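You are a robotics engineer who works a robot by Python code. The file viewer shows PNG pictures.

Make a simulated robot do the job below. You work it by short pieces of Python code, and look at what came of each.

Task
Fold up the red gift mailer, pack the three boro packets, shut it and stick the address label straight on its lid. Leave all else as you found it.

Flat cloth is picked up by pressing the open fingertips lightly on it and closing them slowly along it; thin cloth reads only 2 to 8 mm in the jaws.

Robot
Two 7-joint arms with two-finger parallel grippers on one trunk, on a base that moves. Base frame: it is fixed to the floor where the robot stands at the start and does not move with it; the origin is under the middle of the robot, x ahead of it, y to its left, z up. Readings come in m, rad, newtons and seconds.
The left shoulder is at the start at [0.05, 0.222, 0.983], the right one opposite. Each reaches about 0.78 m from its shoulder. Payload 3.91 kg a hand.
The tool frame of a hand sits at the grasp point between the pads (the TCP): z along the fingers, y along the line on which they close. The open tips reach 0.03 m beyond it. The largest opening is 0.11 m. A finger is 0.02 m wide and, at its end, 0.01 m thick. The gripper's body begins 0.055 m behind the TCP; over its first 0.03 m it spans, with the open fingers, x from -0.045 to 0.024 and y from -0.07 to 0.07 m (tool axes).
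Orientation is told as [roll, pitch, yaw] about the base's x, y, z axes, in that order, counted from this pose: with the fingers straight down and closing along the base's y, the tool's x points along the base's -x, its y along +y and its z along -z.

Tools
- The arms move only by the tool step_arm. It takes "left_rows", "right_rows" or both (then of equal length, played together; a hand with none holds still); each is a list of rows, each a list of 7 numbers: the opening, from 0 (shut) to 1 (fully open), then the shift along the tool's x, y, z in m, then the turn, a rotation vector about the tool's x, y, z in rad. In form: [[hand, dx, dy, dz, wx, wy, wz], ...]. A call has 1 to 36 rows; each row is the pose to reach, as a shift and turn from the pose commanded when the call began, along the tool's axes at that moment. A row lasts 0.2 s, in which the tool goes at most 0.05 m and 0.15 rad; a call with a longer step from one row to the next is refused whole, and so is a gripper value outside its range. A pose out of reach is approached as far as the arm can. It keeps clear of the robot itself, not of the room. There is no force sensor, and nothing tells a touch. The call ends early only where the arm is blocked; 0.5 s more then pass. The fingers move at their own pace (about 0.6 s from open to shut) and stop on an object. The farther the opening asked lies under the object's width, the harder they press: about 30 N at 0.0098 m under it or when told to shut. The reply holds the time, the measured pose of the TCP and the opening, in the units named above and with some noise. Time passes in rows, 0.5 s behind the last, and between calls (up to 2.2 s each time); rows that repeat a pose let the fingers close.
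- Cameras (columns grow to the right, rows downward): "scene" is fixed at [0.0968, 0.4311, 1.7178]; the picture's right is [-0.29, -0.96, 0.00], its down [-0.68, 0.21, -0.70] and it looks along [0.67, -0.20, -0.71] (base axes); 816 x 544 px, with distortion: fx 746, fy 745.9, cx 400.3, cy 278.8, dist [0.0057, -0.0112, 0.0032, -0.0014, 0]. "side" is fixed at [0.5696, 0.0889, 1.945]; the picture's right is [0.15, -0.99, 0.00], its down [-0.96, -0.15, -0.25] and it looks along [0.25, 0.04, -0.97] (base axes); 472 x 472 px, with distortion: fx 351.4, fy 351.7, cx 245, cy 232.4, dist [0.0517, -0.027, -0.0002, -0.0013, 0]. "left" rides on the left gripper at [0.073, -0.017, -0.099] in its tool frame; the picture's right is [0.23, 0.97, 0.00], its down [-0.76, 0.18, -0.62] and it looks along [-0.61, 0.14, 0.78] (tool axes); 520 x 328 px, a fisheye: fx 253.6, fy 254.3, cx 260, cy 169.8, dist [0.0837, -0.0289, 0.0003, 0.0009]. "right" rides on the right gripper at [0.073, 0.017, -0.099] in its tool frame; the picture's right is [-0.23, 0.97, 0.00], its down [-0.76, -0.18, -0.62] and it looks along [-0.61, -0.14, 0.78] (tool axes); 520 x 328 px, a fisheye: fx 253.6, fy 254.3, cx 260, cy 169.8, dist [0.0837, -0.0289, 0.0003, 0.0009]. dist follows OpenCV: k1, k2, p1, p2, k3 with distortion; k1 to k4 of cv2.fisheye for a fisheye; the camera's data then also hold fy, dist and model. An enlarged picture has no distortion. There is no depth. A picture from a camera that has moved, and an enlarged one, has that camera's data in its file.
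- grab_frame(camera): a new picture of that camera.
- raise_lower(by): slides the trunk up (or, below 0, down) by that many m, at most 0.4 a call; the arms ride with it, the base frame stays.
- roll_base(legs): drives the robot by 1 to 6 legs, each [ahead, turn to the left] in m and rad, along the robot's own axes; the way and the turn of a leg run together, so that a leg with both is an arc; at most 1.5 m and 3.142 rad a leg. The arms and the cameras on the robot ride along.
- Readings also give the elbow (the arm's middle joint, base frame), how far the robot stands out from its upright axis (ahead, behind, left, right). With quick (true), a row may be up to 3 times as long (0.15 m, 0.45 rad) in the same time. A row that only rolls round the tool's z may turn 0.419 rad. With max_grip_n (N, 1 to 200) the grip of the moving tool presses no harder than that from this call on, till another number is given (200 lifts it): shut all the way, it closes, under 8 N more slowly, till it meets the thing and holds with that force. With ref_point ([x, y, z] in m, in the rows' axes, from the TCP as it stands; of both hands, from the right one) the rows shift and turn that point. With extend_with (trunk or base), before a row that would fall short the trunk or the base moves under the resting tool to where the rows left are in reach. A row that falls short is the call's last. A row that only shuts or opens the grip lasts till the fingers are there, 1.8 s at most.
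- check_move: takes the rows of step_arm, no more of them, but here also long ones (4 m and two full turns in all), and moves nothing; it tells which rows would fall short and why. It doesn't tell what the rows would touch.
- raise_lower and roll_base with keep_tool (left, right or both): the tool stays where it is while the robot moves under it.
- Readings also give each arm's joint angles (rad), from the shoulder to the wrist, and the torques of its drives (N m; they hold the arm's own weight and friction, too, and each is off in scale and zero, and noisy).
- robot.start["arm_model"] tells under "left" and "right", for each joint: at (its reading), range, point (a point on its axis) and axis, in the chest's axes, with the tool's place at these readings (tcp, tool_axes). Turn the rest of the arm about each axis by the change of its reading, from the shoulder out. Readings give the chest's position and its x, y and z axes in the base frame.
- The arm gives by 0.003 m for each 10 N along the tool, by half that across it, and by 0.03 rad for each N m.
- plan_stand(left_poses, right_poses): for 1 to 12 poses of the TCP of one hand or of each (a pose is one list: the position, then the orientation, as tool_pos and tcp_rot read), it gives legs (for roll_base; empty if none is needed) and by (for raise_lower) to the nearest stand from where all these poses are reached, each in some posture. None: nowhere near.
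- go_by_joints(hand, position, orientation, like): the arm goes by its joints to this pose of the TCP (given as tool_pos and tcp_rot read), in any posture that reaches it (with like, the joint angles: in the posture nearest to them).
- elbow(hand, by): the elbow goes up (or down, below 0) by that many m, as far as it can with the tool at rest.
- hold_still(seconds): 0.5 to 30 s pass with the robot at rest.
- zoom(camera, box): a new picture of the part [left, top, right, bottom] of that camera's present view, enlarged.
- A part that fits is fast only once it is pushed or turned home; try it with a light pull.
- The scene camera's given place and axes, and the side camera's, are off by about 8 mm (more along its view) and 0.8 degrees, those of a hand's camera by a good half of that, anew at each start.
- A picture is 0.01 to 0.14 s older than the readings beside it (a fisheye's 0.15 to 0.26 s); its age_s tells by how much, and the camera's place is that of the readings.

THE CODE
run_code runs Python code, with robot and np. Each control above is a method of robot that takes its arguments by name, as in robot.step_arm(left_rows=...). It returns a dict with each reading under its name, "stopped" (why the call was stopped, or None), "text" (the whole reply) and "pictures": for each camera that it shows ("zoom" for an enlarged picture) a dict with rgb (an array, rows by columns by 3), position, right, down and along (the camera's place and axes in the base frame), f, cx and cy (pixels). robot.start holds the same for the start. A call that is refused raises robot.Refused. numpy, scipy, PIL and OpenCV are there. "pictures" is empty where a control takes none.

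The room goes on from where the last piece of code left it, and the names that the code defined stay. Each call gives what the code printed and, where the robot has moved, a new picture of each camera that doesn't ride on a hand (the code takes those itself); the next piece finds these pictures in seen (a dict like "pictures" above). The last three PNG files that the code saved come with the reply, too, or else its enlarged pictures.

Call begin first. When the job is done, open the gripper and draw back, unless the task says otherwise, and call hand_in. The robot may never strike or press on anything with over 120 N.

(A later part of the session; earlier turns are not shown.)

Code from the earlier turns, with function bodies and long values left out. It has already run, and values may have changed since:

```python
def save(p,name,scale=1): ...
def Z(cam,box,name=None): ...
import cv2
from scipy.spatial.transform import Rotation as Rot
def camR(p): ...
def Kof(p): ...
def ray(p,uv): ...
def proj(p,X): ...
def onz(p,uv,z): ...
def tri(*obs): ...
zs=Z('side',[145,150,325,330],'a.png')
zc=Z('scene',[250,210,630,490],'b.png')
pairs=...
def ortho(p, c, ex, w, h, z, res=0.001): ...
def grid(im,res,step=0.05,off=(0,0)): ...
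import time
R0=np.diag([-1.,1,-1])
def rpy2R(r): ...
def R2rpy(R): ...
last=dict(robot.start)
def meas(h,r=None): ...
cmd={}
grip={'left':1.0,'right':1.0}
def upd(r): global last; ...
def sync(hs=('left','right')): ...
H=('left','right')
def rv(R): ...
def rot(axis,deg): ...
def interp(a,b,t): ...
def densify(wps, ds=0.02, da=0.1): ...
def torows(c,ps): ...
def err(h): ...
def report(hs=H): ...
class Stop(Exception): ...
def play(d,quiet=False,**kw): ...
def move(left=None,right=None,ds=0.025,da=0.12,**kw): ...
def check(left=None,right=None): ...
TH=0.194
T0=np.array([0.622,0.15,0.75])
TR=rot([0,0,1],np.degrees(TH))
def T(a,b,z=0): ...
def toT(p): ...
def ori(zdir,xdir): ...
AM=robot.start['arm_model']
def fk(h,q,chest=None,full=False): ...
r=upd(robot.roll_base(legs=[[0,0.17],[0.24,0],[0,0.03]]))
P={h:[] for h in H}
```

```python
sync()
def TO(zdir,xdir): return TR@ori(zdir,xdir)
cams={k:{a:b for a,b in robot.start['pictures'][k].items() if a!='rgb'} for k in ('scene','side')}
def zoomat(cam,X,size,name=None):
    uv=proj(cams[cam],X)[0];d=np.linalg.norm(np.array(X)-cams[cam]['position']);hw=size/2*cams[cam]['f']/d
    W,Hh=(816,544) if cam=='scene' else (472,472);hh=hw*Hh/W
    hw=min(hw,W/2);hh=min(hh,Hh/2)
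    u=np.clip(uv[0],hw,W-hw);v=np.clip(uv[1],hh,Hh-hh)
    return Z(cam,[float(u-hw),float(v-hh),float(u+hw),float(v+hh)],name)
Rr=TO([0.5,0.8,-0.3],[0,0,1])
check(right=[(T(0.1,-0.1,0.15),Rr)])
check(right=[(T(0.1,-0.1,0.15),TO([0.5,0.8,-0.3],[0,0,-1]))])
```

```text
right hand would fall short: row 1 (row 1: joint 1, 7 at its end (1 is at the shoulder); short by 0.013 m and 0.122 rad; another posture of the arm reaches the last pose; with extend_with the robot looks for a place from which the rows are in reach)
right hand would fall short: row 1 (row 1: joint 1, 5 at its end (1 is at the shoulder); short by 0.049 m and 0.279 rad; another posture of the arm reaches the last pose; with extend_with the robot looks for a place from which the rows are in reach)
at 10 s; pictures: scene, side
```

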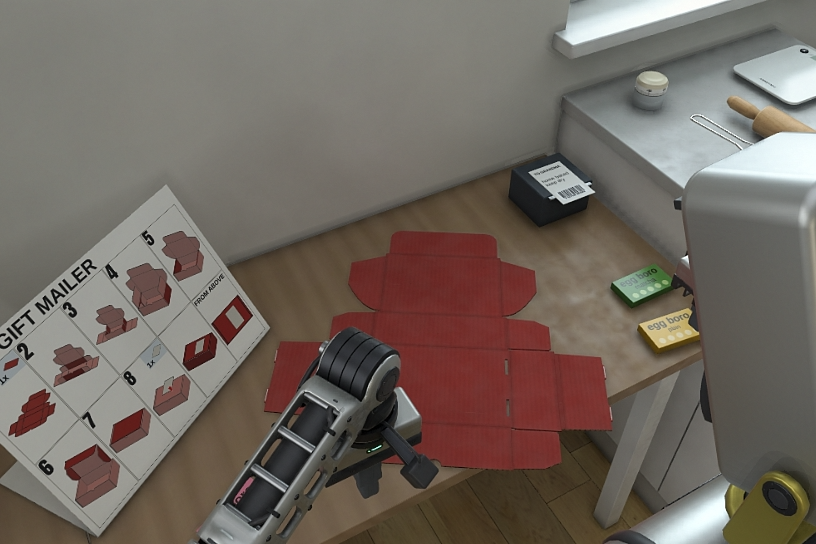

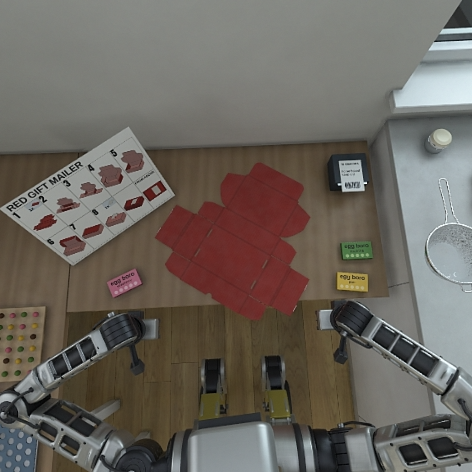

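```python
def skew(a): return np.array([[0,-a[2],a[1]],[a[2],0,-a[0]],[-a[1],a[0],0]])
MD={}
for h in H:
    m=AM[h];A=np.array(m['axis']);A/=np.linalg.norm(A,axis=1,keepdims=True)
    MD[h]=dict(A=A,K=[skew(a) for a in A],K2=[skew(a)@skew(a) for a in A],P=np.array(m['point']),at=np.array(m['at']),lo=np.array(m['range'])[:,0],hi=np.array(m['range'])[:,1],tcp=np.array(m['tcp']),Rt=np.array(m['tool_axes']).T)
I3=np.eye(3)
def fkc(h,q):
    m=MD[h];R=I3;t=np.zeros(3);pts=np.empty((7,3));axs=np.empty((7,3));d=q-m['at'];s=np.sin(d);c=1-np.cos(d)
    for i in range(7):
        p=m['P'][i];pts[i]=R@p+t;axs[i]=R@m['A'][i]
        R=R@(I3+s[i]*m['K'][i]+c[i]*m['K2'][i]);t=pts[i]-R@p
    return R@m['tcp']+t,R@m['Rt'],pts,axs
def logR(R):
    v=np.array([R[2,1]-R[1,2],R[0,2]-R[2,0],R[1,0]-R[0,1]])/2;s=np.linalg.norm(v);c=(np.trace(R)-1)/2
    return v*(np.arctan2(s,c)/s) if s>1e-9 else v
def chestnow(): return np.array(last['chest position']),np.array(last['chest axes']).T
def ik(h,p,R,q0,chest=None,it=40,ns=0.1):
    cp,cR=chest or chestnow();p=cR.T@(p-cp);R=cR.T@R;m=MD[h];q=np.array(q0,float);mid=(m['lo']+m['hi'])/2;hr=(m['hi']-m['lo'])/2
    for k in range(it):
        pp,RR,pts,axs=fkc(h,q);e=np.r_[p-pp,0.3*logR(R@RR.T)]
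        if k>3 and np.linalg.norm(e)<2e-4: break
        J=np.r_[np.cross(axs,pp-pts).T,0.3*axs.T]
        Ji=J.T@np.linalg.inv(J@J.T+1e-4*np.eye(6));x=(q-mid)/hr
        dq=Ji@e+((np.eye(7)-Ji@J)@(-ns*x**5) if k<it-6 and k<12 else 0)
        n=np.abs(dq).max()
        if n>0.4: dq*=0.4/n
        q=np.clip(q+dq,m['lo'],m['hi'])
    pp,RR,pts,axs=fkc(h,q);e=np.linalg.norm(np.r_[p-pp,0.3*logR(R@RR.T)])
    return q,e,min((q-m['lo']).min(),(m['hi']-q).min()),cp+cR@pts[3]
rng=np.random.default_rng(0)
def postures(h,path,chest=None,n=30,show=4):
    m=MD[h];res=[]
    dense=[path[0]]
    for a,b in zip(path[:-1],path[1:]):
        k=max(1,int(np.ceil(max(np.linalg.norm(a[0]-b[0])/0.04,np.linalg.norm(logR(a[1].T@b[1]))/0.25))))
        dense+=[interp((a[0],a[1],0),(b[0],b[1],0),(i+1)/k) for i in range(k)]
    starts=[]
    for s in range(n):
        q0=np.array(last[h+'_joint angles']) if s==0 else rng.uniform(m['lo'],m['hi'])
        q,e,mg,el=ik(h,*path[0][:2],q0,chest,it=60)
        if e>1e-3 or any(np.abs(q-x).max()<0.35 for x in starts): continue
        starts.append(q);qq=q;worst=mg;ok=True;elz=el[2]
        for w in dense[1:]:
            q2,e,mg,el2=ik(h,w[0],w[1],qq,chest,it=20)
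            if e>2e-3 or np.abs(q2-qq).max()>0.9: ok=False;break
            qq=q2;worst=min(worst,mg);elz=min(elz,el2[2])
        if ok: res.append((worst,q,qq,el,elz,s==0))
    res.sort(key=lambda x:-x[0])
    for w,q,qq,el,elz,cur in res[:show]: print(h,'margin %.2f'%w,'q0',q.round(2),'q1',qq.round(2),'elbowT',toT(el).round(2),'minz %.2f'%(elz-T0[2]),'CUR' if cur else '')
    if not res and show: print(h,'no posture')
    return res
def goj(h,p,R,like=None):
    kw={} if like is None else dict(like=[float(x) for x in like])
    r=upd(robot.go_by_joints(hand=h,position=[float(x) for x in p],orientation=[float(x) for x in R2rpy(R)],**kw))
    if r['stopped']: print('STOPPED',r['stopped']);sync([h])
    else: cmd[h]=(np.array(p,float),R)
    report([h]);return r
t=time.time()
for h,s in (('right',1),('left',-1)):
    for zd,xd in (([0.5,0.8*s,-0.3],[0,0,1]),([0,0,-1],[-1,0,0]),([0,0,-1],[1,0,0])):
        print(zd,xd);postures(h,[(T(0.1,-0.035-0.1*s,0.15),TO(zd,xd))])
print(time.time()-t)
```

```text
[0.5, 0.8, -0.3] [0, 0, 1]
right margin 0.63 q0 [ 0.99  0.99 -1.26  1.88 -1.35  0.27 -0.61] q1 [ 0.99  0.99 -1.26  1.88 -1.35  0.27 -0.61] elbowT [-0.2  -0.49  0.24] minz 0.24 
right margin 0.63 q0 [ 0.56  0.81 -0.68  1.88 -1.64  0.59 -0.54] q1 [ 0.56  0.81 -0.68  1.88 -1.64  0.59 -0.54] elbowT [-0.22 -0.46  0.16] minz 0.16 
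right margin 0.63 q0 [ 0.33  0.42 -0.21  1.88 -1.88  1.03 -0.66] q1 [ 0.33  0.42 -0.21  1.88 -1.88  1.03 -0.66] elbowT [-0.24 -0.37  0.08] minz 0.08 
right margin 0.53 q0 [ 1.6   0.97 -2.04  1.88 -2.19 -0.13  0.46] q1 [ 1.6   0.97 -2.04  1.88 -2.19 -0.13  0.46] elbowT [-0.16 -0.49  0.33] minz 0.33 
[0, 0, -1] [-1, 0, 0]
right margin 0.38 q0 [ 1.54  0.45 -1.5   1.45  1.53 -1.63  1.  ] q1 [ 1.54  0.45 -1.5   1.45  1.53 -1.63  1.  ] elbowT [-0.07 -0.37  0.32] minz 0.32 
right margin 0.36 q0 [ 2.    0.33 -2.2   1.45 -1.07  1.18 -2.25] q1 [ 2.    0.33 -2.2   1.45 -1.07  1.18 -2.25] elbowT [-0.08 -0.33  0.44] minz 0.44 
right margin 0.27 q0 [ 2.05  0.29 -2.3   1.45  2.16 -1.12  0.86] q1 [ 2.05  0.29 -2.3   1.45  2.16 -1.12  0.86] elbowT [-0.09 -0.32  0.45] minz 0.45 
right margin 0.25 q0 [ 1.39  0.43 -1.28  1.45 -1.76  1.76 -2.16] q1 [ 1.39  0.43 -1.28  1.45 -1.76  1.76 -2.16] elbowT [-0.07 -0.36  0.29] minz 0.29 
[0, 0, -1] [1, 0, 0]
right margin 0.51 q0 [ 1.9   0.38 -2.05  1.45 -1.21  1.28  0.94] q1 [ 1.9   0.38 -2.05  1.45 -1.21  1.28  0.94] elbowT [-0.08 -0.35  0.42] minz 0.42 
right margin 0.38 q0 [ 1.54  0.45 -1.5   1.45 -1.61  1.63  1.  ] q1 [ 1.54  0.45 -1.5   1.45 -1.61  1.63  1.  ] elbowT [-0.07 -0.37  0.32] minz 0.32 
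right margin 0.21 q0 [ 2.08  0.26 -2.35  1.45  2.22 -1.09 -2.31] q1 [ 2.08  0.26 -2.35  1.45  2.22 -1.09 -2.31] elbowT [-0.09 -0.32  0.46] minz 0.46 
right margin 0.14 q0 [ 1.29  0.39 -1.12  1.45 -1.89  1.86  0.95] q1 [ 1.29  0.39 -1.12  1.45 -1.89  1.86  0.95] elbowT [-0.08 -0.35  0.26] minz 0.26 
[0.5, -0.8, -0.3] [0, 0, 1]
left margin 0.64 q0 [ 1.5   0.97 -1.9   1.88  0.52  0.08 -2.28] q1 [ 1.5   0.97 -1.9   1.88  0.52  0.08 -2.28] elbowT [-0.17  0.42  0.31] minz 0.31 
left margin 0.64 q0 [ 0.87  0.94 -1.11  1.88 -1.47  0.35 -0.54] q1 [ 0.87  0.94 -1.11  1.88 -1.47  0.35 -0.54] elbowT [-0.2   0.42  0.22] minz 0.22 
left margin 0.64 q0 [ 1.21  0.99 -1.54  1.88 -1.1   0.15 -0.77] q1 [ 1.21  0.99 -1.54  1.88 -1.1   0.15 -0.77] elbowT [-0.18  0.43  0.27] minz 0.27 
left margin 0.64 q0 [ 0.36  0.48 -0.29  1.88 -1.85  0.96 -0.63] q1 [ 0.36  0.48 -0.29  1.88 -1.85  0.96 -0.63] elbowT [-0.24  0.32  0.09] minz 0.09 
[0, 0, -1] [-1, 0, 0]
left margin 0.64 q0 [ 1.82  0.39 -1.93  1.43  1.84 -1.36  0.96] q1 [ 1.82  0.39 -1.93  1.43  1.84 -1.36  0.96] elbowT [-0.08  0.29  0.4 ] minz 0.40 
left margin 0.56 q0 [ 1.72  0.42 -1.78  1.43 -1.41  1.45 -2.16] q1 [ 1.72  0.42 -1.78  1.43 -1.41  1.45 -2.16] elbowT [-0.07  0.29  0.37] minz 0.37 
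left margin 0.33 q0 [ 1.49  0.42 -1.42  1.43 -1.66  1.67 -2.15] q1 [ 1.49  0.42 -1.42  1.43 -1.66  1.67 -2.15] elbowT [-0.07  0.29  0.31] minz 0.31 
left margin 0.29 q0 [ 1.45  0.41 -1.36  1.43  1.43 -1.71  0.99] q1 [ 1.45  0.41 -1.36  1.43  1.43 -1.71  0.99] elbowT [-0.07  0.29  0.3 ] minz 0.30 CUR
[0, 0, -1] [1, 0, 0]
left margin 0.57 q0 [ 1.74  0.41 -1.8   1.43 -1.39  1.44  0.98] q1 [ 1.74  0.41 -1.8   1.43 -1.39  1.44  0.98] elbowT [-0.07  0.29  0.38] minz 0.38 
left margin 0.46 q0 [ 1.62  0.43 -1.62  1.43  1.62 -1.55 -2.15] q1 [ 1.62  0.43 -1.62  1.43  1.62 -1.55 -2.15] elbowT [-0.07  0.3   0.35] minz 0.35 
left margin 0.25 q0 [ 1.4   0.41 -1.29  1.43 -1.76  1.75  0.98] q1 [ 1.4   0.41 -1.29  1.43 -1.76  1.75  0.98] elbowT [-0.07  0.29  0.29] minz 0.29 
left margin 0.07 q0 [ 2.15  0.15 -2.5   1.43 -0.74  1.    0.73] q1 [ 2.15  0.15 -2.5   1.43 -0.74  1.    0.73] elbowT [-0.1   0.22  0.48] minz 0.48 
4.656706809997559
at 10 s; pictures: none, as the robot has not moved
```

```python
move(left=[(T(-0.12,0.33,0.25),None)])
Rr=TO([0.6,0.8,-0.3],[0,0,1])
goj('right',T(0.1,-0.1,0.22),Rr,[0.99,0.99,-1.26,1.88,-1.35,0.27,-0.61])
def tip(h): 
    p,R=meas(h);return p+0.03*R[:,2]
a=zoomat('scene',meas('right')[0]-0.05*Rr[:,2],0.4,'a.png');b=zoomat('side',meas('right')[0]-0.05*Rr[:,2],0.3);save(b,'b.png',2)
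```

```text
["left joints allow a turn about the tool's z of: [3.665, -2.269]"]
left p [0.4398 0.4496 0.9991] err mm [-0.8 -1.1 -0.9] deg [-0.2 -0.  -0. ] w 0.0 q [ 1.45  1.6  -1.02  2.25  1.85 -1.9   0.7 ]
right p [0.7399 0.0717 0.9704] err mm [0.5 0.5 0.4] deg [-0.2  0.1  0.1] w 0.0 q [ 1.09  0.93 -1.2   2.02 -2.08  0.41  0.26]
at 15 s; pictures: scene, side, a.png, b.png
```

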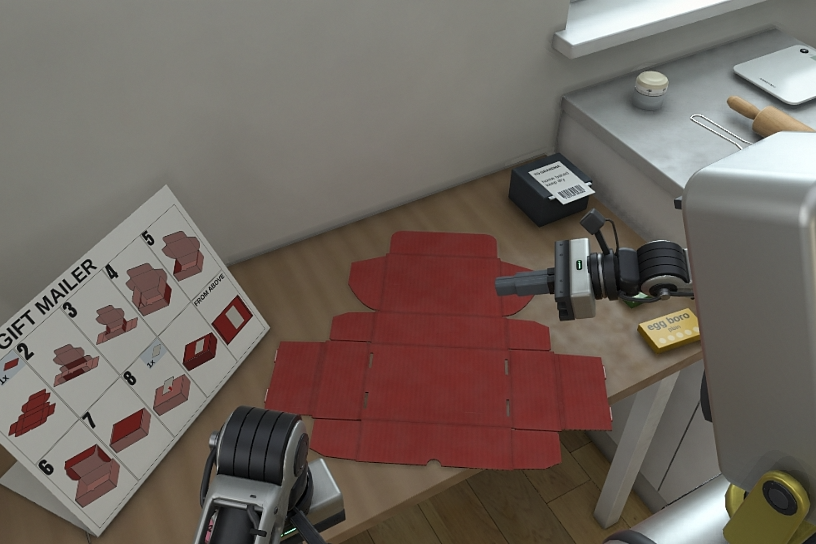

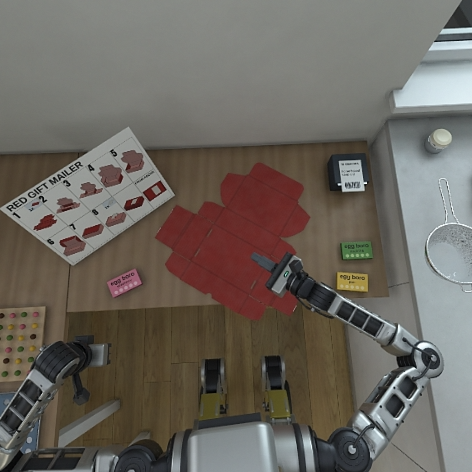

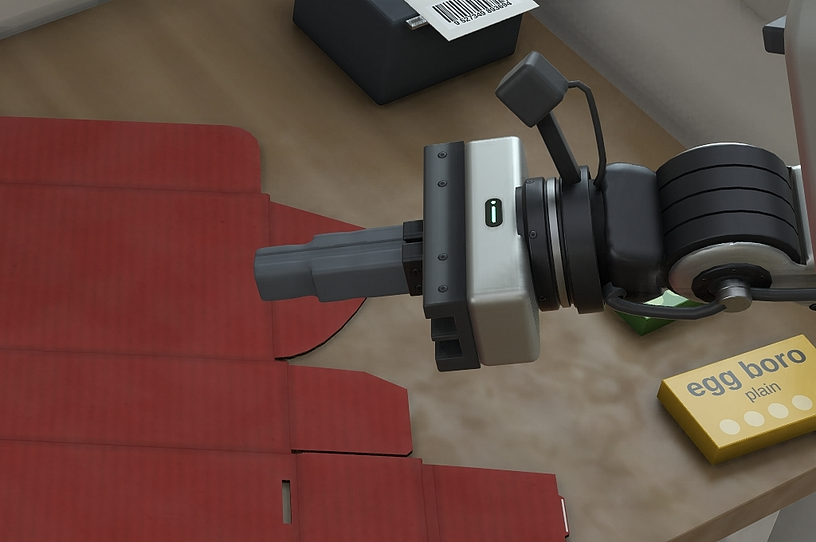

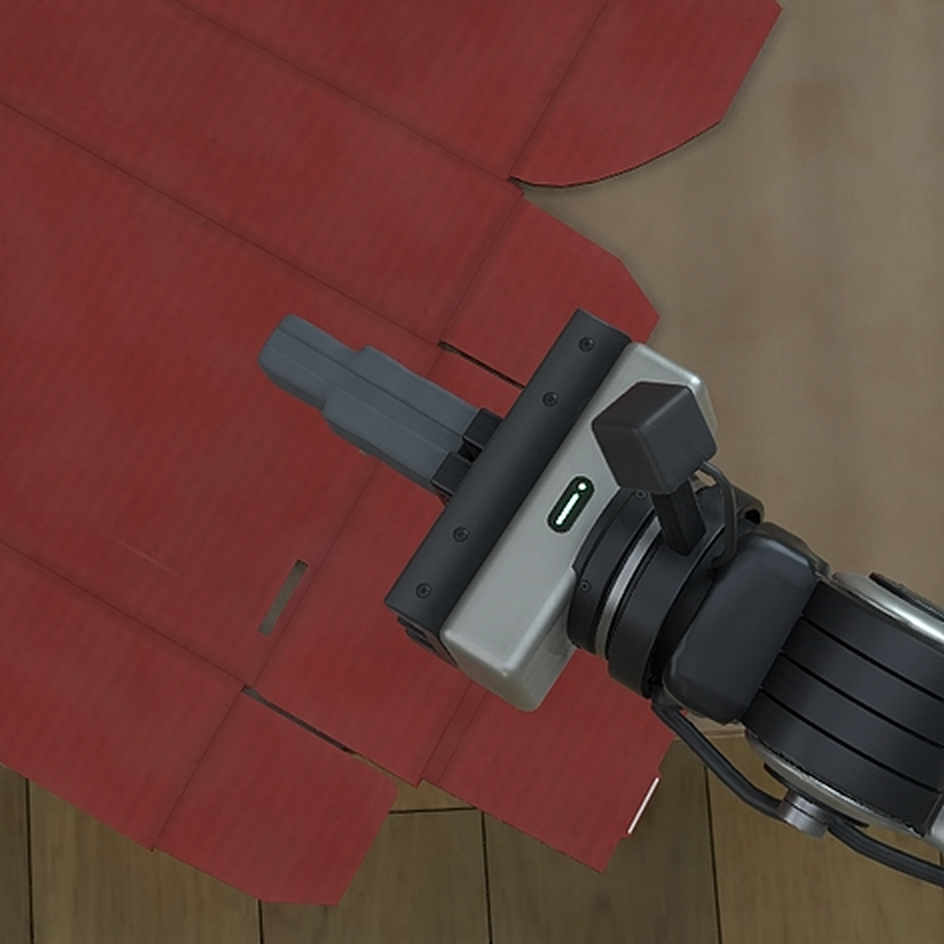

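```python
X,e=tri((a,(493,213)),(b,(571/2,505/2)));p,R=meas('right');led=R.T@(X-p);print(X,e,led)
X2,e=tri((a,(257,262)),(b,(274/2,340/2)));print('tip',R.T@(X2-p),e)
def findled(z,X):
    im=z['rgb'].astype(float);g=im[...,1];u=proj(z,X)[0]
    dark=cv2.morphologyEx(g,cv2.MORPH_OPEN,np.ones((11,11)))
    m=((g>190)&(g-dark>110)&(im[...,1]>=im[...,0])).astype(np.uint8)
    grn=((im[...,1]-im[...,0]>12)&(im[...,1]-im[...,2]>6)).astype(np.float32)
    n,lab,st,ce=cv2.connectedComponentsWithStats(cv2.dilate(m,np.ones((9,9))))
    best=None
    for i in range(1,n):
        mm=cv2.dilate((lab==i).astype(np.uint8),np.ones((5,5)))>0
        sc=grn[mm].mean()
        ys,xs=np.nonzero((lab==i)&(m>0));c=np.array([xs.mean(),ys.mean()])
        if len(xs)>12 and np.linalg.norm(c-u)<110 and (best is None or sc>best[0]): best=(sc,c,len(xs))
    return best
cal=[]
def calshot(h='right'):
    p,R=meas(h);X=p+R@led;o={'h':h,'p':p,'R':R,'pc':cmd[h][0],'Rc':cmd[h][1]}
    for cam in ('scene','side'):
        z=zoomat(cam,p-0.04*R[:,2],0.26);o[cam]=z;o[cam+'_uv']=findled(z,X)
    cal.append(o);print(len(cal),o['scene_uv'],o['side_uv'])
calshot()
ps=[((0.05,0.05,0.10),[0.6,0.8,-0.3],[0,0,1]),((0.25,0.05,0.12),[0.8,0.6,-0.3],[0,0,1]),((0.33,-0.12,0.11),[0.9,0.3,-0.3],[0,0.3,1]),((0.15,-0.2,0.11),[0.9,0.3,-0.3],[0,0.4,1]),((0.0,-0.1,0.12),[0.3,0.9,-0.2],[-0.3,0,1]),((0.05,0.08,0.25),[0.3,0.9,0.0],[-0.4,0,1]),((0.28,0.05,0.28),[0.8,0.6,0.2],[0,0,1]),((0.3,-0.15,0.25),[0.9,0.3,0.2],[0,0.3,1])]
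for pp,zd,xd in ps:
    move(right=[(T(*pp),TO(zd,xd))],ds=0.04,da=0.14);calshot()
```

```text
[ 0.7061 -0.0004  1.0286] [0.0017, 0.0017] [ 0.0325  0.0008 -0.0932]
tip [0.017  0.0003 0.022 ] [0.0018, 0.0018]
1 (np.float32(0.31835687), array([571.9231, 177.2867]), 143) (np.float32(0.27101448), array([306.7846, 263.6462]), 65)
["right joints allow a turn about the tool's z of: [1.396, -3.316]"]
right p [0.662  0.2086 0.848 ] err mm [ 0.6 -0.1 -2. ] deg [-0.2  0.   0.1] w 0.0 q [ 0.51  0.35 -0.98  1.89 -2.79  0.6   0.28]
2 (np.float32(0.46338797), array([569.7857, 196.625 ]), 168) (np.float32(0.31563845), array([294.873 , 273.0159]), 63)
["right joints allow a turn about the tool's z of: [1.745, -3.665]"]
right p [0.858  0.2456 0.8712] err mm [ 0.3 -1.7  1.2] deg [0.3 0.1 0.3] w 0.0 q [ 0.87  0.04 -0.87  1.12 -2.72  0.44  0.24]
3 (np.float32(0.33333334), array([541.    , 211.5984]), 127) (np.float32(0.28005865), array([278.7797, 267.8644]), 59)
["right joints allow a turn about the tool's z of: [4.014, -3.316]"]
right p [0.9673 0.0947 0.8628] err mm [-1.6 -1.2  2.8] deg [0.1 0.1 0.2] w 0.0 q [ 0.94  0.21 -0.81  0.97 -2.82  0.4   0.16]
4 (np.float32(0.34774438), array([510.6   , 233.1667]), 150) (np.float32(0.2347826), array([251.475, 278.875]), 40)
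["right joints allow a turn about the tool's z of: [1.396, -2.967]"]
right p [ 0.809 -0.017  0.859] err mm [ 1.3  0.3 -1. ] deg [ 0.3  0.  -0.1] w 0.0 q [ 0.24  0.45 -0.34  1.92 -2.85  0.71 -0.12]
5 (np.float32(0.2666068), array([538.0625, 243.875 ]), 176) (np.float32(0.05821918), array([254.6875, 298.25  ]), 16)
["right joints allow a turn about the tool's z of: [6.283, -1.745]"]
right p [0.643  0.0524 0.8691] err mm [ 1.7  0.5 -0.9] deg [-0.  -0.2  0.2] w 0.0 q [ 0.4   0.92 -0.79  2.04 -1.21  0.47 -1.35]
6 (np.float32(0.5971606), array([592.3061, 176.2602]), 196) (np.float32(0.18646617), array([320.7059, 264.4265]), 68)
["right joints allow a turn about the tool's z of: [2.967, -3.491]"]
right p [0.6555 0.2386 1.0006] err mm [-0.1  0.5  0.6] deg [-0.  -0.2  0.1] w 0.0 q [ 0.82  0.35 -0.96  1.86 -1.98  0.42 -0.58]
7 (np.float32(0.71194607), array([588.5359, 204.7238]), 181) (np.float32(0.2944882), array([318.5323, 268.4677]), 62)
["right joints allow a turn about the tool's z of: [1.047, -3.316]"]
right p [0.8861 0.2523 1.0272] err mm [-1.  -0.7 -2.8] deg [-0.1 -0.2  0.1] w 0.0 q [ 0.9  -0.12 -0.55  1.07 -2.3   0.15 -0.45]
8 (np.float32(0.2552719), array([574.3643, 266.0429]), 140) (np.float32(0.038709678), array([296.84  , 295.4933]), 75)
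["right joints allow a turn about the tool's z of: [1.745, -2.793]"]
right p [0.9443 0.0586 0.9981] err mm [-1.  -2.  -1.9] deg [-0.1  0.3 -0.1] w 0.0 q [ 0.69  0.08 -0.26  1.31 -2.57  0.2  -0.6 ]
9 (np.float32(0.0795053), array([545.163 , 302.8315]), 184) (np.float32(0.044957474), array([264.7692, 315.0462]), 65)
at 28 s; pictures: scene, side, 061_zoom.png, 063_zoom.png, 064_zoom.png
```

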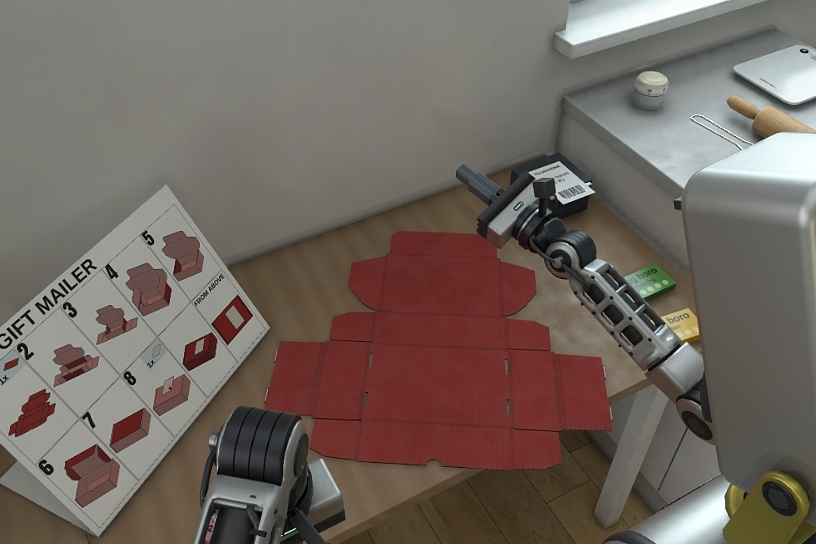

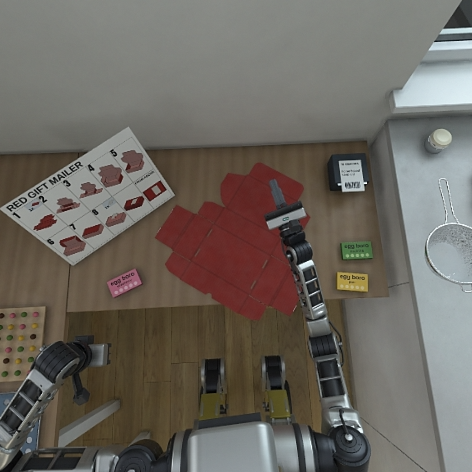

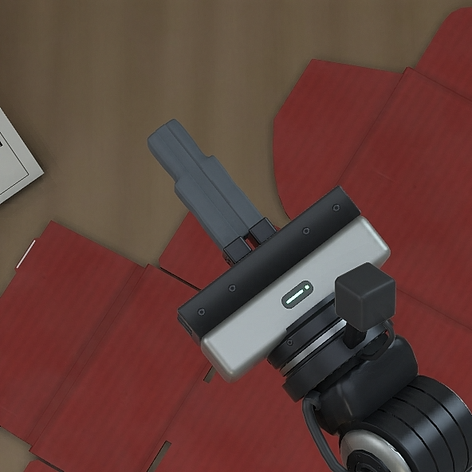

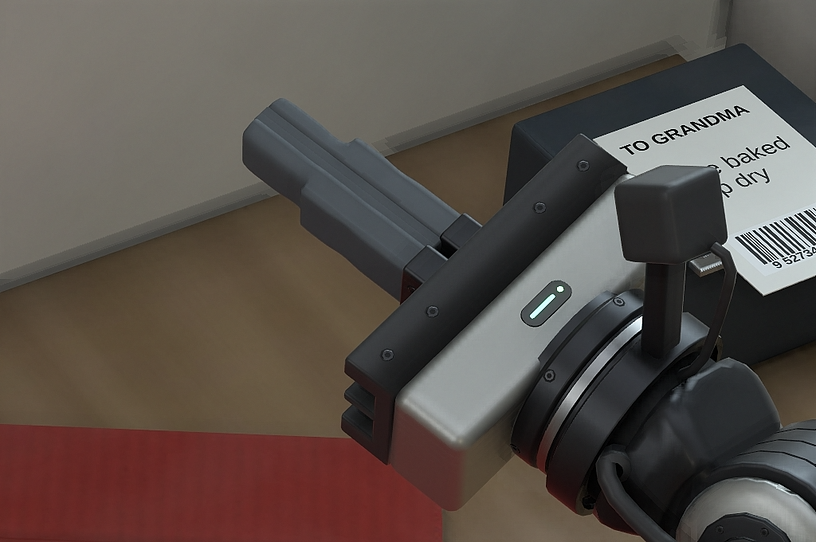

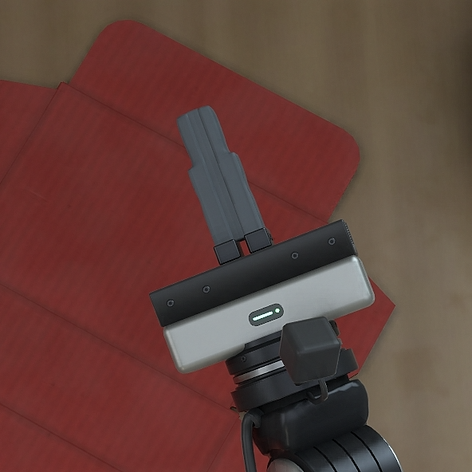

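```python
def report(hs=H):
    for h in hs:
        e,a=err(h);print(h,'T',toT(meas(h)[0]),'err',(e@TR).round(1),'deg',(a@TR).round(1),'w',last[h+'_width'],'q',np.round(last[h+'_joint angles'],2),'elb',toT(last[h+'_elbow']).round(2))
move(right=[(T(0.05,-0.33,0.28),TO([0.9,0.3,-0.3],[0,0,1]))],ds=0.04)
goj('left',T(0.1,0.05,0.22),TO([0.6,-0.8,-0.3],[0,0,1]),[0.87,0.94,-1.11,1.88,-1.47,0.35,-0.54]);calshot('left')
for pp,zd,xd in [((0.05,-0.1,0.12),[0.4,-0.8,-0.3],[-0.4,0,1]),((0.25,-0.1,0.12),[0.6,-0.7,-0.3],[-0.4,0,1]),((0.15,-0.05,0.15),[0.4,-0.6,-0.7],[-0.3,-0.3,1]),((0.2,-0.05,0.25),[0.6,-0.7,0],[-0.3,0,1])]:
    move(left=[(T(*pp),TO(zd,xd))],ds=0.04,da=0.14);calshot('left')
from scipy.optimize import least_squares
def adj(p,x):
    q=dict(p);Rm=Rot.from_rotvec(x[3:6]).as_matrix();q['position']=p['position']+x[:3]
    for k in ('right','down','along'): q[k]=Rm@p[k]
    return q
def resid(x,key):
    out=[]
    for o in cal:
        X=o['p'+key]+o['R'+key]@x[12:15]
        for i,cam in enumerate(('scene','side')):
            if o[cam+'_uv'] is None: out+=[0,0];continue
            z=adj(o[cam],x[6*i:6*i+6]);out+=list((proj(z,X)[0]-o[cam+'_uv'][1])/z['f']*np.linalg.norm(X-z['position'])*1000)
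    return np.r_[out,x[:3]/0.01,x[6:9]/0.01,(x[12]-0.025)/0.003]
for key in ('','c'):
    s=least_squares(resid,np.r_[np.zeros(12),led],args=(key,),loss='soft_l1',x_scale=0.01);print(key,s.x,s.cost);print(s.fun[:-7].reshape(-1,4).round(1).T)
```

```text
["right joints allow a turn about the tool's z of: [3.665, -3.665]"]
right T [ 0.051  -0.33    0.2808] err [ 1.  -0.   0.8] deg [ 0. -0. -0.] w 0.0 q [ 0.31  0.38  0.43  2.35 -2.27  1.5  -0.13] elb [-0.25 -0.37  0.08]
left T [0.0996 0.0501 0.2199] err [-0.4  0.1 -0.1] deg [-0.2  0.1 -0.3] w 0.0 q [ 1.08  0.96 -1.18  2.01 -1.94  0.39  0.12] elb [-0.18  0.42  0.25]
10 (np.float32(0.23925385), array([372.0519, 260.4222]), 135) (np.float32(0.26638177), array([168.    , 265.8636]), 66)
["left joints allow a turn about the tool's z of: [3.491, -3.491]"]
left T [ 0.05   -0.0987  0.1202] err [0.  1.3 0.2] deg [ 0.   0.  -0.2] w 0.0 q [ 0.9   0.55 -1.31  1.88 -2.45  0.4  -0.05] elb [-0.14  0.33  0.18]
11 (np.float32(0.30323192), array([404.1832, 269.1832]), 131) None
["left joints allow a turn about the tool's z of: [3.84, -6.283]"]
left T [ 0.2484 -0.0987  0.1216] err [-1.6  1.3  1.6] deg [-0.2 -0.  -0.2] w 0.0 q [ 1.4   0.2  -1.84  1.04 -1.76 -0.04 -0.14] elb [-0.06  0.23  0.28]
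12 (np.float32(0.01655629), array([399.5714, 253.6429]), 14) (np.float32(0.054294176), array([204.4808, 274.7308]), 52)
["left joints allow a turn about the tool's z of: [2.618, -3.316]"]
left T [ 0.1513 -0.0499  0.1491] err [ 1.3  0.1 -0.9] deg [-0.1 -0.   0.1] w 0.0 q [ 1.64  0.45 -1.84  1.55 -1.64  0.54 -0.31] elb [-0.08  0.3   0.35]
13 (np.float32(0.0), array([384.7143, 230.7143]), 42) (np.float32(0.10781671), array([219.    , 261.2632]), 19)
["left joints allow a turn about the tool's z of: [3.665, -4.014]"]
left T [ 0.2016 -0.0504  0.2521] err [ 1.6 -0.4  2.1] deg [ 0.1 -0.  -0.2] w 0.0 q [ 1.1   0.49 -1.16  1.55 -2.44  0.17  0.21] elb [-0.11  0.31  0.21]
14 (np.float32(0.14722675), array([387.9629, 311.8863]), 431) (np.float32(0.024277456), array([176.026 , 289.1299]), 77)
 [-0.0015  0.0057 -0.0041  0.0074 -0.0026 -0.008  -0.0071  0.0057  0.0021 -0.0045 -0.0041 -0.0018  0.0251 -0.0003 -0.089 ] 50.72181816348351
[[ -0.3  -0.8  -0.1   0.3  -0.3  -0.3   0.3  -0.5  -0.5  -0.4   0.1   3.8  16.8   0.2]
 [ -1.   -0.4   0.   -0.1   0.2   0.5   0.4   0.3  -0.4   1.6   0.6   1.7 -10.   -2.5]
 [  0.1   0.2  -0.    2.6   3.2  -0.9   0.1   0.1  -0.   -0.4   0.   -5.5  -0.4  -0.1]
 [ -0.4  -1.6   1.3   1.   -1.    0.5   0.4   0.4   0.6   1.5   0.   -0.9  -4.3  -0.5]]
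c [-0.0052  0.0012  0.0048  0.0101  0.0018 -0.0013 -0.0038  0.0007  0.008  -0.0006  0.0007  0.0028  0.0256 -0.0002 -0.0898] 55.35218716676706
[[  0.1  -1.   -0.8  -0.4   0.5   0.    0.1  -0.2  -1.5  -0.6  -0.    4.9  17.5   0.7]
 [  0.1  -2.3   0.4   0.7   0.1   0.5   0.3  -2.2  -1.2   0.9  -0.1   0.6 -10.5   0.6]
 [  0.2   0.6  -0.9   2.    3.1  -0.8   0.9   0.3  -1.5   0.1   0.   -3.6  -0.2  -0.4]
 [  0.5  -2.5   1.3   0.5   0.1   1.4  -0.4  -0.9  -0.    0.6   0.   -2.2  -3.7   1.9]]
at 42 s; pictures: scene, side, 078_zoom.png, 080_zoom.png, 081_zoom.png
```

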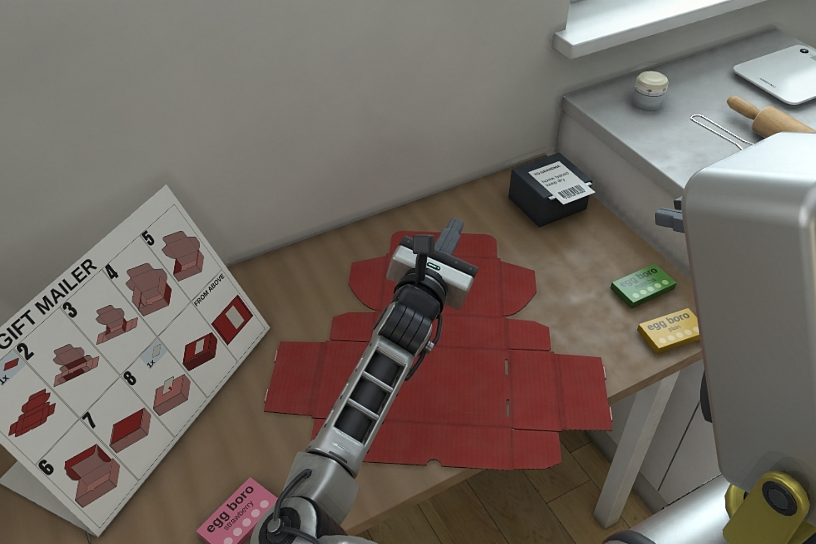

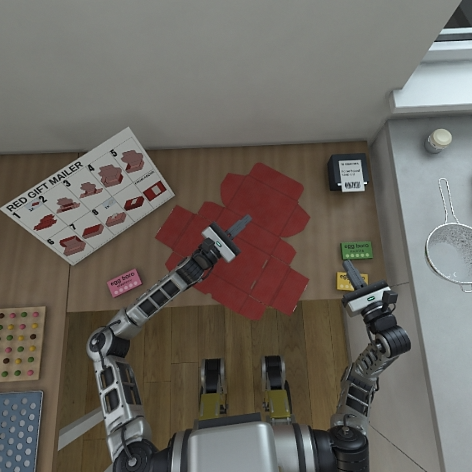

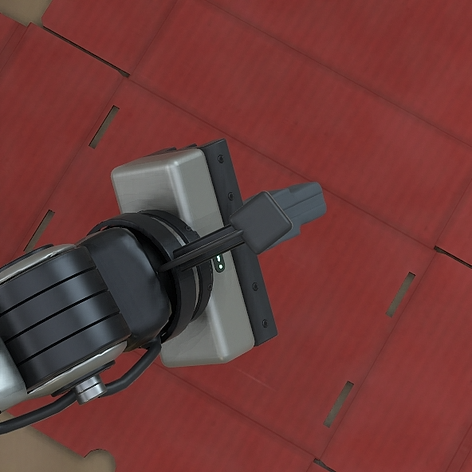

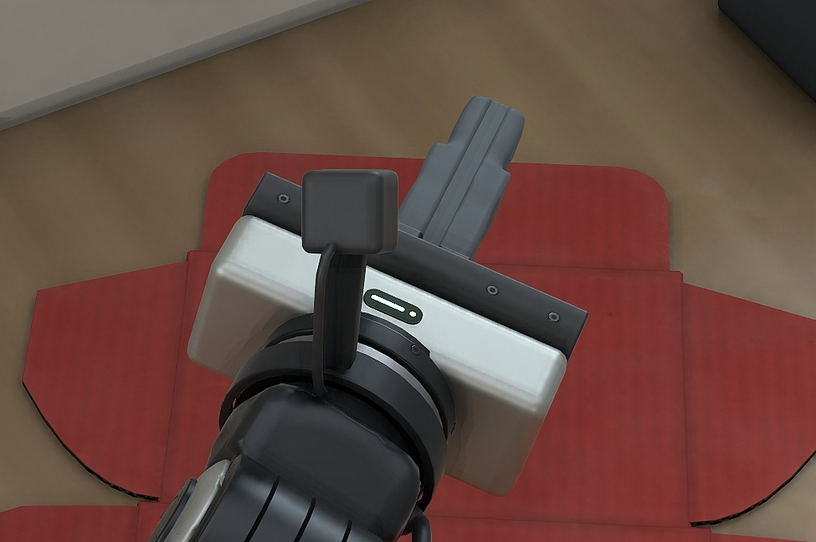

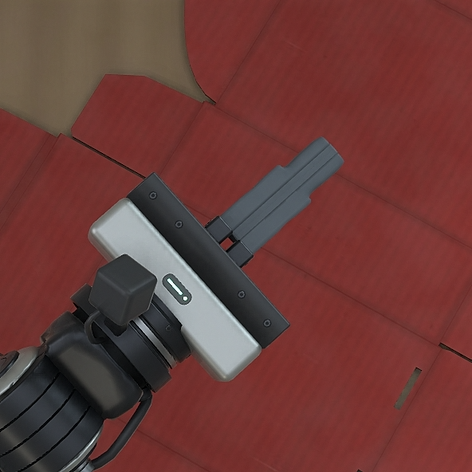

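```python
for i in (3,4,11,12): cal[i]['side_uv']=None
for i in (11,12): cal[i]['scene_uv']=None
cal[13]['scene_uv']=(1,np.array([392.5,306.0]),1)
def resid2(x):
    out=list(resid(x[:15],''))
    a=adj(zc,x[:6]);b=adj(zs,x[6:12])
    for k,(us,uc) in pairs.items():
        out+=list((onz(a,uc,x[15])[0]-onz(b,np.array(us)/2-0.25,x[15])[0])[:2]*1000/1.5)
    return np.array(out)
s=least_squares(resid2,np.r_[np.zeros(12),0.025,0,-0.089,0.745],loss='soft_l1',x_scale=0.01);print(s.x,s.cost);print(s.fun.round(1))
cov=np.linalg.inv(s.jac.T@s.jac);print(np.sqrt(np.diag(cov))*0.6)
CORR={'scene':s.x[:6],'side':s.x[6:12]}
cams0={k:dict(v) for k,v in cams.items()}
cams={k:adj(cams0[k],CORR[k]) for k in cams0}
def Z(cam,box,name=None):
    p=robot.zoom(camera=cam,box=box)['pictures']['zoom']
    if cam in CORR: p=adj(p,CORR[cam])
    if name: save(p,name)
    return p
def G(cam):
    p=robot.grab_frame(camera=cam)['pictures'][cam]
    return adj(p,CORR[cam]) if cam in CORR else p
move(left=[(T(-0.05,0.33,0.28),TO([0.9,-0.3,-0.3],[0,0,1]))],ds=0.04)
sd=Z('side',[50,90,410,450]);
grid(ortho(sd,T(0.27,0),TR[:,0],1.2,0.75,s.x[15]-0.003,0.001),0.001,0.05,(0.27,0)).save('a.png')
```

```text
[-0.0036  0.0049 -0.003   0.0079 -0.003  -0.0056 -0.0022  0.0038  0.0019 -0.0022  0.0011 -0.0023  0.0251 -0.0006 -0.0887  0.741 ] 8.363880227121813
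[-0.1 -0.7  0.1 -0.5 -0.7 -0.5  0.5 -2.1  0.4 -0.1  0.   0.6  1.   0.   0.   0.  -0.   0.4  0.   0.  -0.2  0.7 -0.5  0.1  0.4  0.4  0.   0.6  0.
  0.2 -0.2  0.1 -0.  -0.3  0.1 -0.2 -0.1  0.9 -0.2  1.2  0.4 -0.   0.   0.   0.   0.   0.   0.   0.   0.   0.   0.  -0.7 -1.2 -0.  -1.  -0.4  0.5
 -0.3 -0.2  0.4  0.2  0.   0.7 -0.4 -0.4  0.5  0.  -0.2 -0.7  0.7  0.4  0.2 -0.2  0.1 -0.5 -0.3  0.4 -0.  -0.2  0.4  0.5 -0.9 -0.3 -0.6 -0.   0.1]
[0.0016 0.002  0.0021 0.0019 0.0019 0.0015 0.0033 0.0027 0.0014 0.0027 0.0034 0.0014 0.0007 0.0003 0.0003 0.002 ]
["left joints allow a turn about the tool's z of: [2.793, -3.142]"]
left T [-0.0502  0.3303  0.2789] err [-0.2  0.3 -1.1] deg [-0.1  0.2 -0. ] w 0.0 q [-0.79  0.86  1.15  2.45 -1.61  0.81 -0.11] elb [-0.48  0.43  0.2 ]
at 46 s; pictures: scene, side, a.png
```

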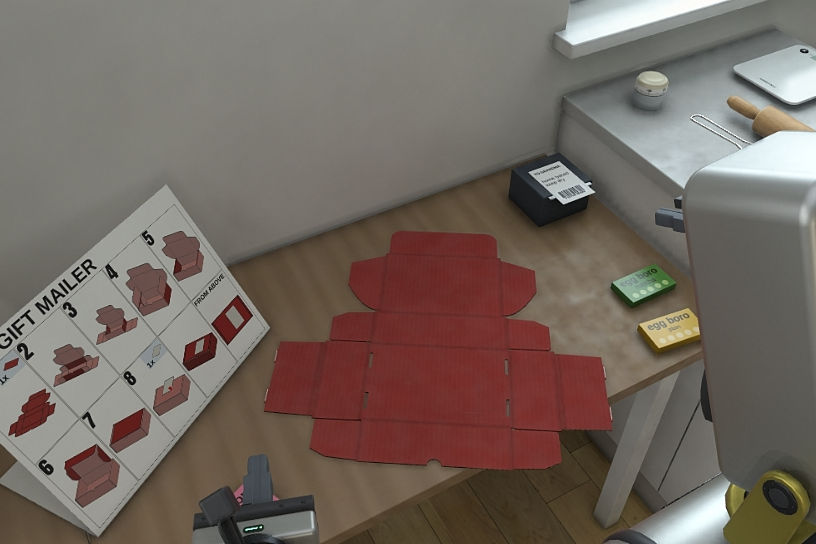

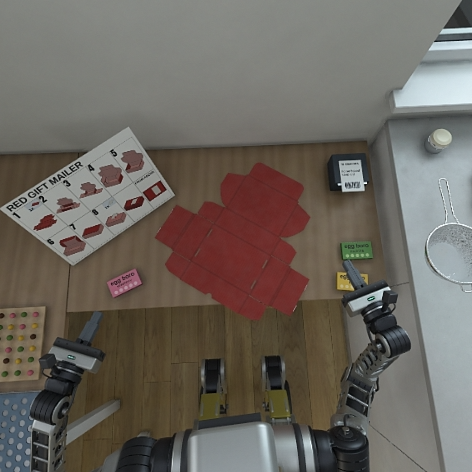

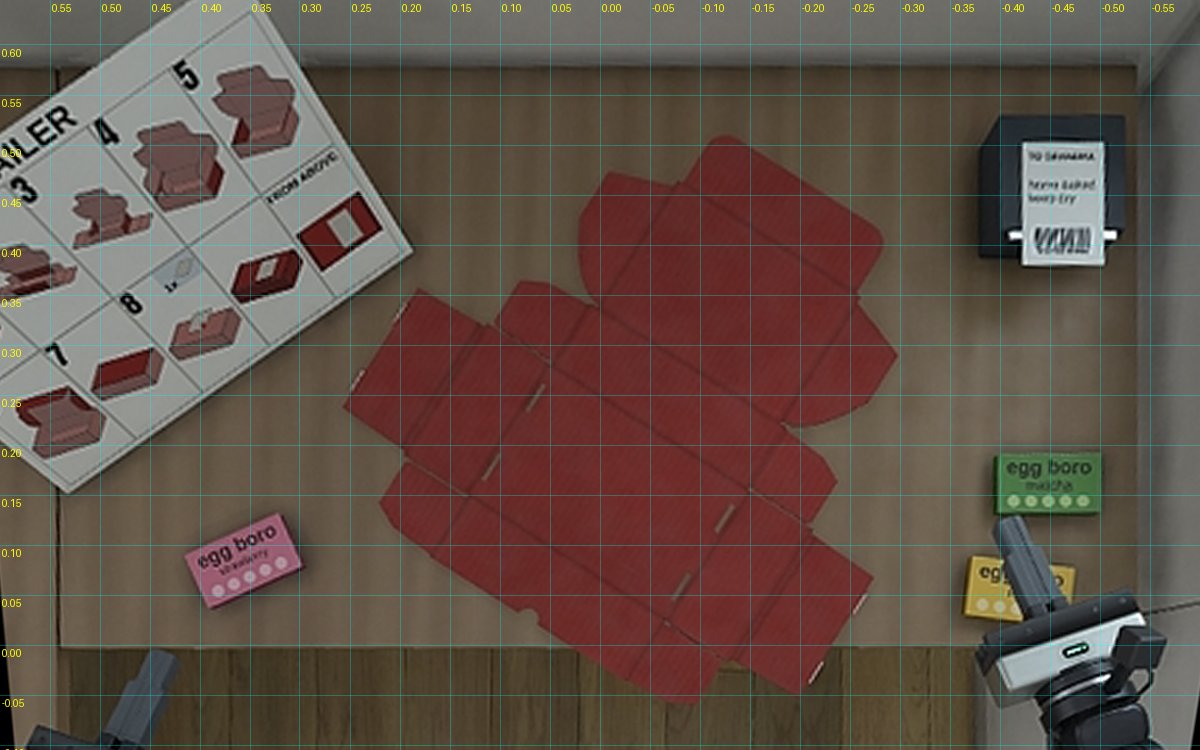

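```python
T0=T(-0.002,0);T0[2]=0.738
zc=Z('scene',[250,210,630,490]);zs=Z('side',[145,150,325,330])
def slots(z,guess,zz=0.741):
    return onz(z,guess,zz)
S=onz(zc,[(274.5,290),(264.5,368),(536,304),(539,384)],0.741)
c=S.mean(0);ey=S[0]+S[1]-S[2]-S[3];ey/=np.linalg.norm(ey);ex=np.cross(ey,[0,0,1]);print(toT(c),np.degrees(np.arctan2(ex[1],ex[0])-TH))
def mosaic(cam,c,ex,w,h,z,res,nx=3,ny=3):
    ey=np.cross([0,0,1],ex);rows=[]
    for i in range(ny):
        row=[]
        for j in range(nx):
            cc=np.array([c[0],c[1],z])+ex*h*(0.5-(i+0.5)/ny)+ey*w*(0.5-(j+0.5)/nx)
            p=zoomat(cam,cc,max(w/nx,h/ny)*1.55);row.append(ortho(p,cc,ex,w/nx+1e-9,h/ny+1e-9,z,res))
        rows.append(np.hstack(row))
    return np.vstack(rows)
m=mosaic('scene',c+ex*0.105,ex,0.57,0.54,0.741,0.0005)
m=np.clip(m*1.5,0,255).astype(np.uint8)
grid(m,0.0005,0.05,(0.105,0)).save('a.png')
```

```text
[ 0.1541 -0.0091  0.003 ] -32.70004561403422
at 46 s; pictures: a.png
```

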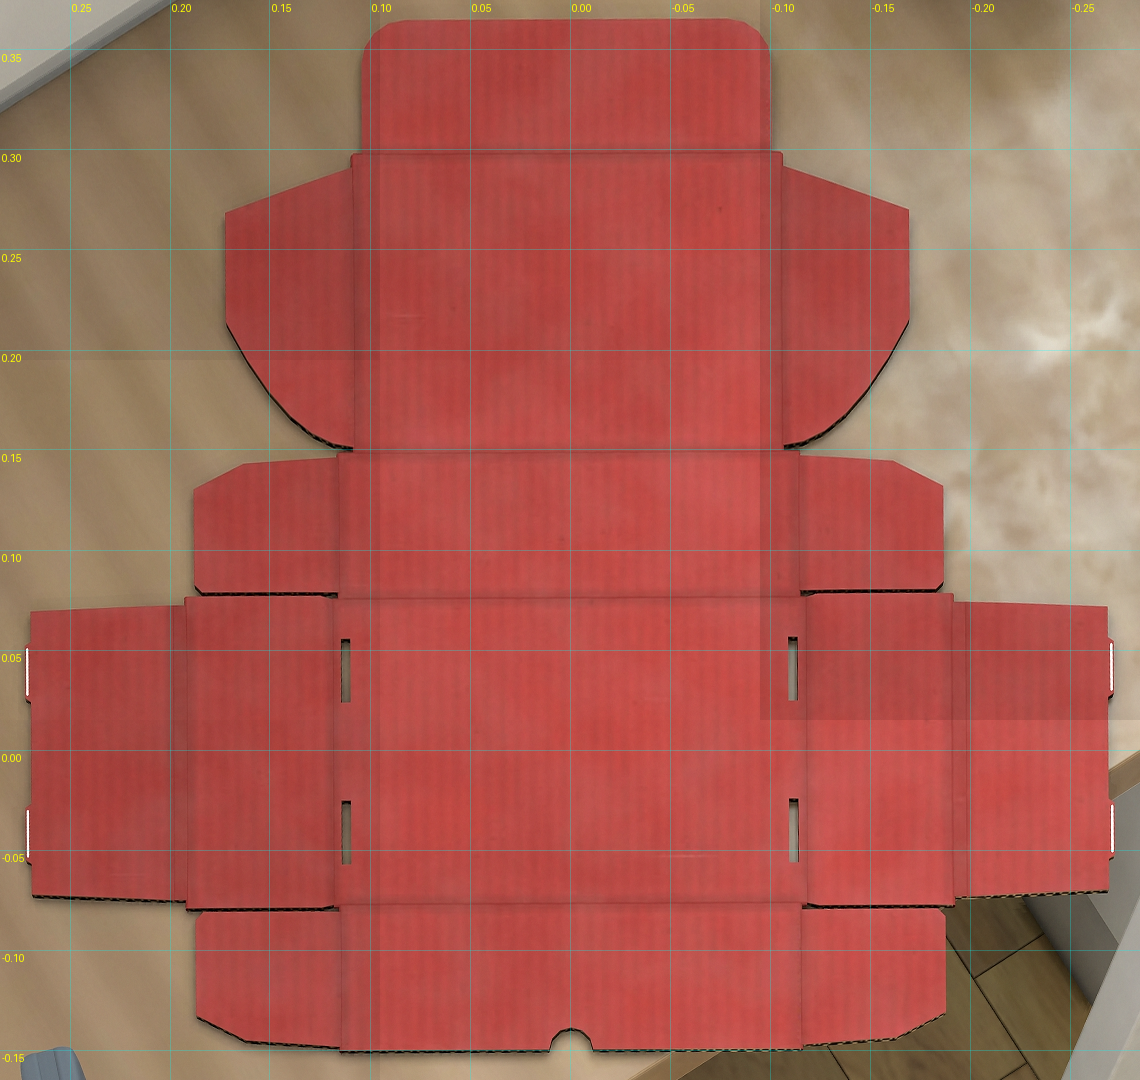

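```python
box={'c':np.array([0.1541,-0.0091]),'yaw':-32.5}
def BR(): return TR@rot([0,0,1],box['yaw'])
def Bp(u,v,z=0): return T(*box['c'])+BR()@np.array([u,v,z])
def toB(p): return (np.array(p)-T(*box['c']))@BR()
def BO(zd,xd): return BR()@ori(zd,xd)
def tipw(p,R,g=None,off=(0,0,0.03)): return (np.array(p)-R@np.array(off),R,g)
def jac(h):
    p,R,pts,axs=fk(h,last[h+'_joint angles'],full=True);return np.r_[np.cross(axs,p-pts).T,axs.T]
def tq(h): return np.array(last[h+'_joint torques'])
def force(h,t0):
    J=jac(h)[:3,:6];return -np.linalg.lstsq(J.T,(tq(h)-t0)[:6],rcond=None)[0]
Rd=BO([0,0,-1],[-1,0,0]);Rd1=TO([0,0,-1],[-1,0,0])
ps=postures('right',[tipw(Bp(0.04,0,0.12),Rd),tipw(Bp(0.04,0,0.0),Rd),tipw(T(0.0965,-0.035,0),Rd1)])
```

```text
right no posture
at 46 s; pictures: none, as the robot has not moved
```

```python
print(toT(chestnow()[0]))
def chestT(a,b,z,yaw=0): return T(a,b,z),TR@rot([0,0,1],yaw)
for w in [tipw(Bp(0.04,0,0.12),Rd),tipw(Bp(0.04,0,0.0),Rd),tipw(T(0.0965,-0.035,0),Rd1)]:
    print(toT(w[0]));postures('right',[w],show=2)
for ch in (chestT(-0.33,-0.035,0.34),chestT(-0.33,-0.035,0.28)):
    postures('right',[tipw(Bp(0.04,0,0.12),Rd),tipw(Bp(0.04,0,0.0),Rd),tipw(T(0.0965,-0.035,0),Rd1)],chest=ch)
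```

```text
[-0.3976 -0.0331  0.3471]
[ 0.1878 -0.0306  0.15  ]
right margin 0.22 q0 [ 1.64 -0.19 -1.93  0.45 -1.2   1.47 -1.96] q1 [ 1.64 -0.19 -1.93  0.45 -1.2   1.47 -1.96] elbowT [-0.06 -0.18  0.36] minz 0.36 
right margin 0.21 q0 [ 1.45 -0.19 -1.13  0.45 -2.04  1.66 -1.97] q1 [ 1.45 -0.19 -1.13  0.45 -2.04  1.66 -1.97] elbowT [-0.06 -0.18  0.32] minz 0.32 CUR
[ 0.1878 -0.0306  0.03  ]
right no posture
[ 0.0965 -0.035   0.03  ]
right margin 0.53 q0 [ 1.25  0.13 -1.5   1.17  1.26 -1.47  1.04] q1 [ 1.25  0.13 -1.5   1.17  1.26 -1.47  1.04] elbowT [-0.06 -0.27  0.25] minz 0.25 
right margin 0.53 q0 [ 1.36  0.13 -1.68  1.17 -1.71  1.36 -2.07] q1 [ 1.36  0.13 -1.68  1.17 -1.71  1.36 -2.07] elbowT [-0.06 -0.27  0.28] minz 0.28 
right margin 0.42 q0 [ 1.76  0.06 -1.91  1.1  -1.25  1.37 -1.59] q1 [ 1.52  0.19 -1.9   1.51 -1.61  1.23 -1.8 ] elbowT [ 0.01 -0.26  0.39] minz 0.31 
right margin 0.18 q0 [ 1.33  0.04 -1.13  1.1  -1.99  1.82 -1.62] q1 [ 1.27  0.23 -1.58  1.51 -1.86  1.48 -1.84] elbowT [ 0.01 -0.25  0.28] minz 0.24 CUR
right margin 0.10 q0 [ 1.24 -0.01 -0.98  1.1   0.98 -1.91  1.48] q1 [ 1.11  0.21 -1.37  1.51  1.11 -1.63  1.24] elbowT [ 0.01 -0.24  0.26] minz 0.21 
right margin 0.08 q0 [ 2.04 -0.15 -2.49  1.1   2.56 -1.09  1.32] q1 [ 1.56  0.17 -1.96  1.51  1.59 -1.18  1.34] elbowT [-0.01 -0.2   0.46] minz 0.33 
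right margin 0.40 q0 [ 2.   -0.01 -2.13  1.08  2.23 -1.34  1.45] q1 [ 1.67  0.2  -1.89  1.58  1.67 -1.27  1.34] elbowT [-0.   -0.24  0.39] minz 0.30 
right margin 0.39 q0 [ 1.72  0.08 -1.61  1.08 -1.42  1.62 -1.58] q1 [ 1.56  0.23 -1.76  1.58 -1.58  1.38 -1.79] elbowT [ 0.01 -0.26  0.32] minz 0.27 
right margin 0.13 q0 [ 1.47  0.03 -1.16  1.08  1.28 -1.88  1.54] q1 [ 1.35  0.24 -1.49  1.58  1.36 -1.6   1.32] elbowT [ 0.02 -0.25  0.26] minz 0.21 
right margin 0.11 q0 [ 1.46  0.03 -1.13  1.08 -1.89  1.89 -1.6 ] q1 [ 1.4   0.25 -1.56  1.58 -1.73  1.54 -1.81] elbowT [ 0.02 -0.25  0.25] minz 0.22 CUR
at 46 s; pictures: none, as the robot has not moved
```

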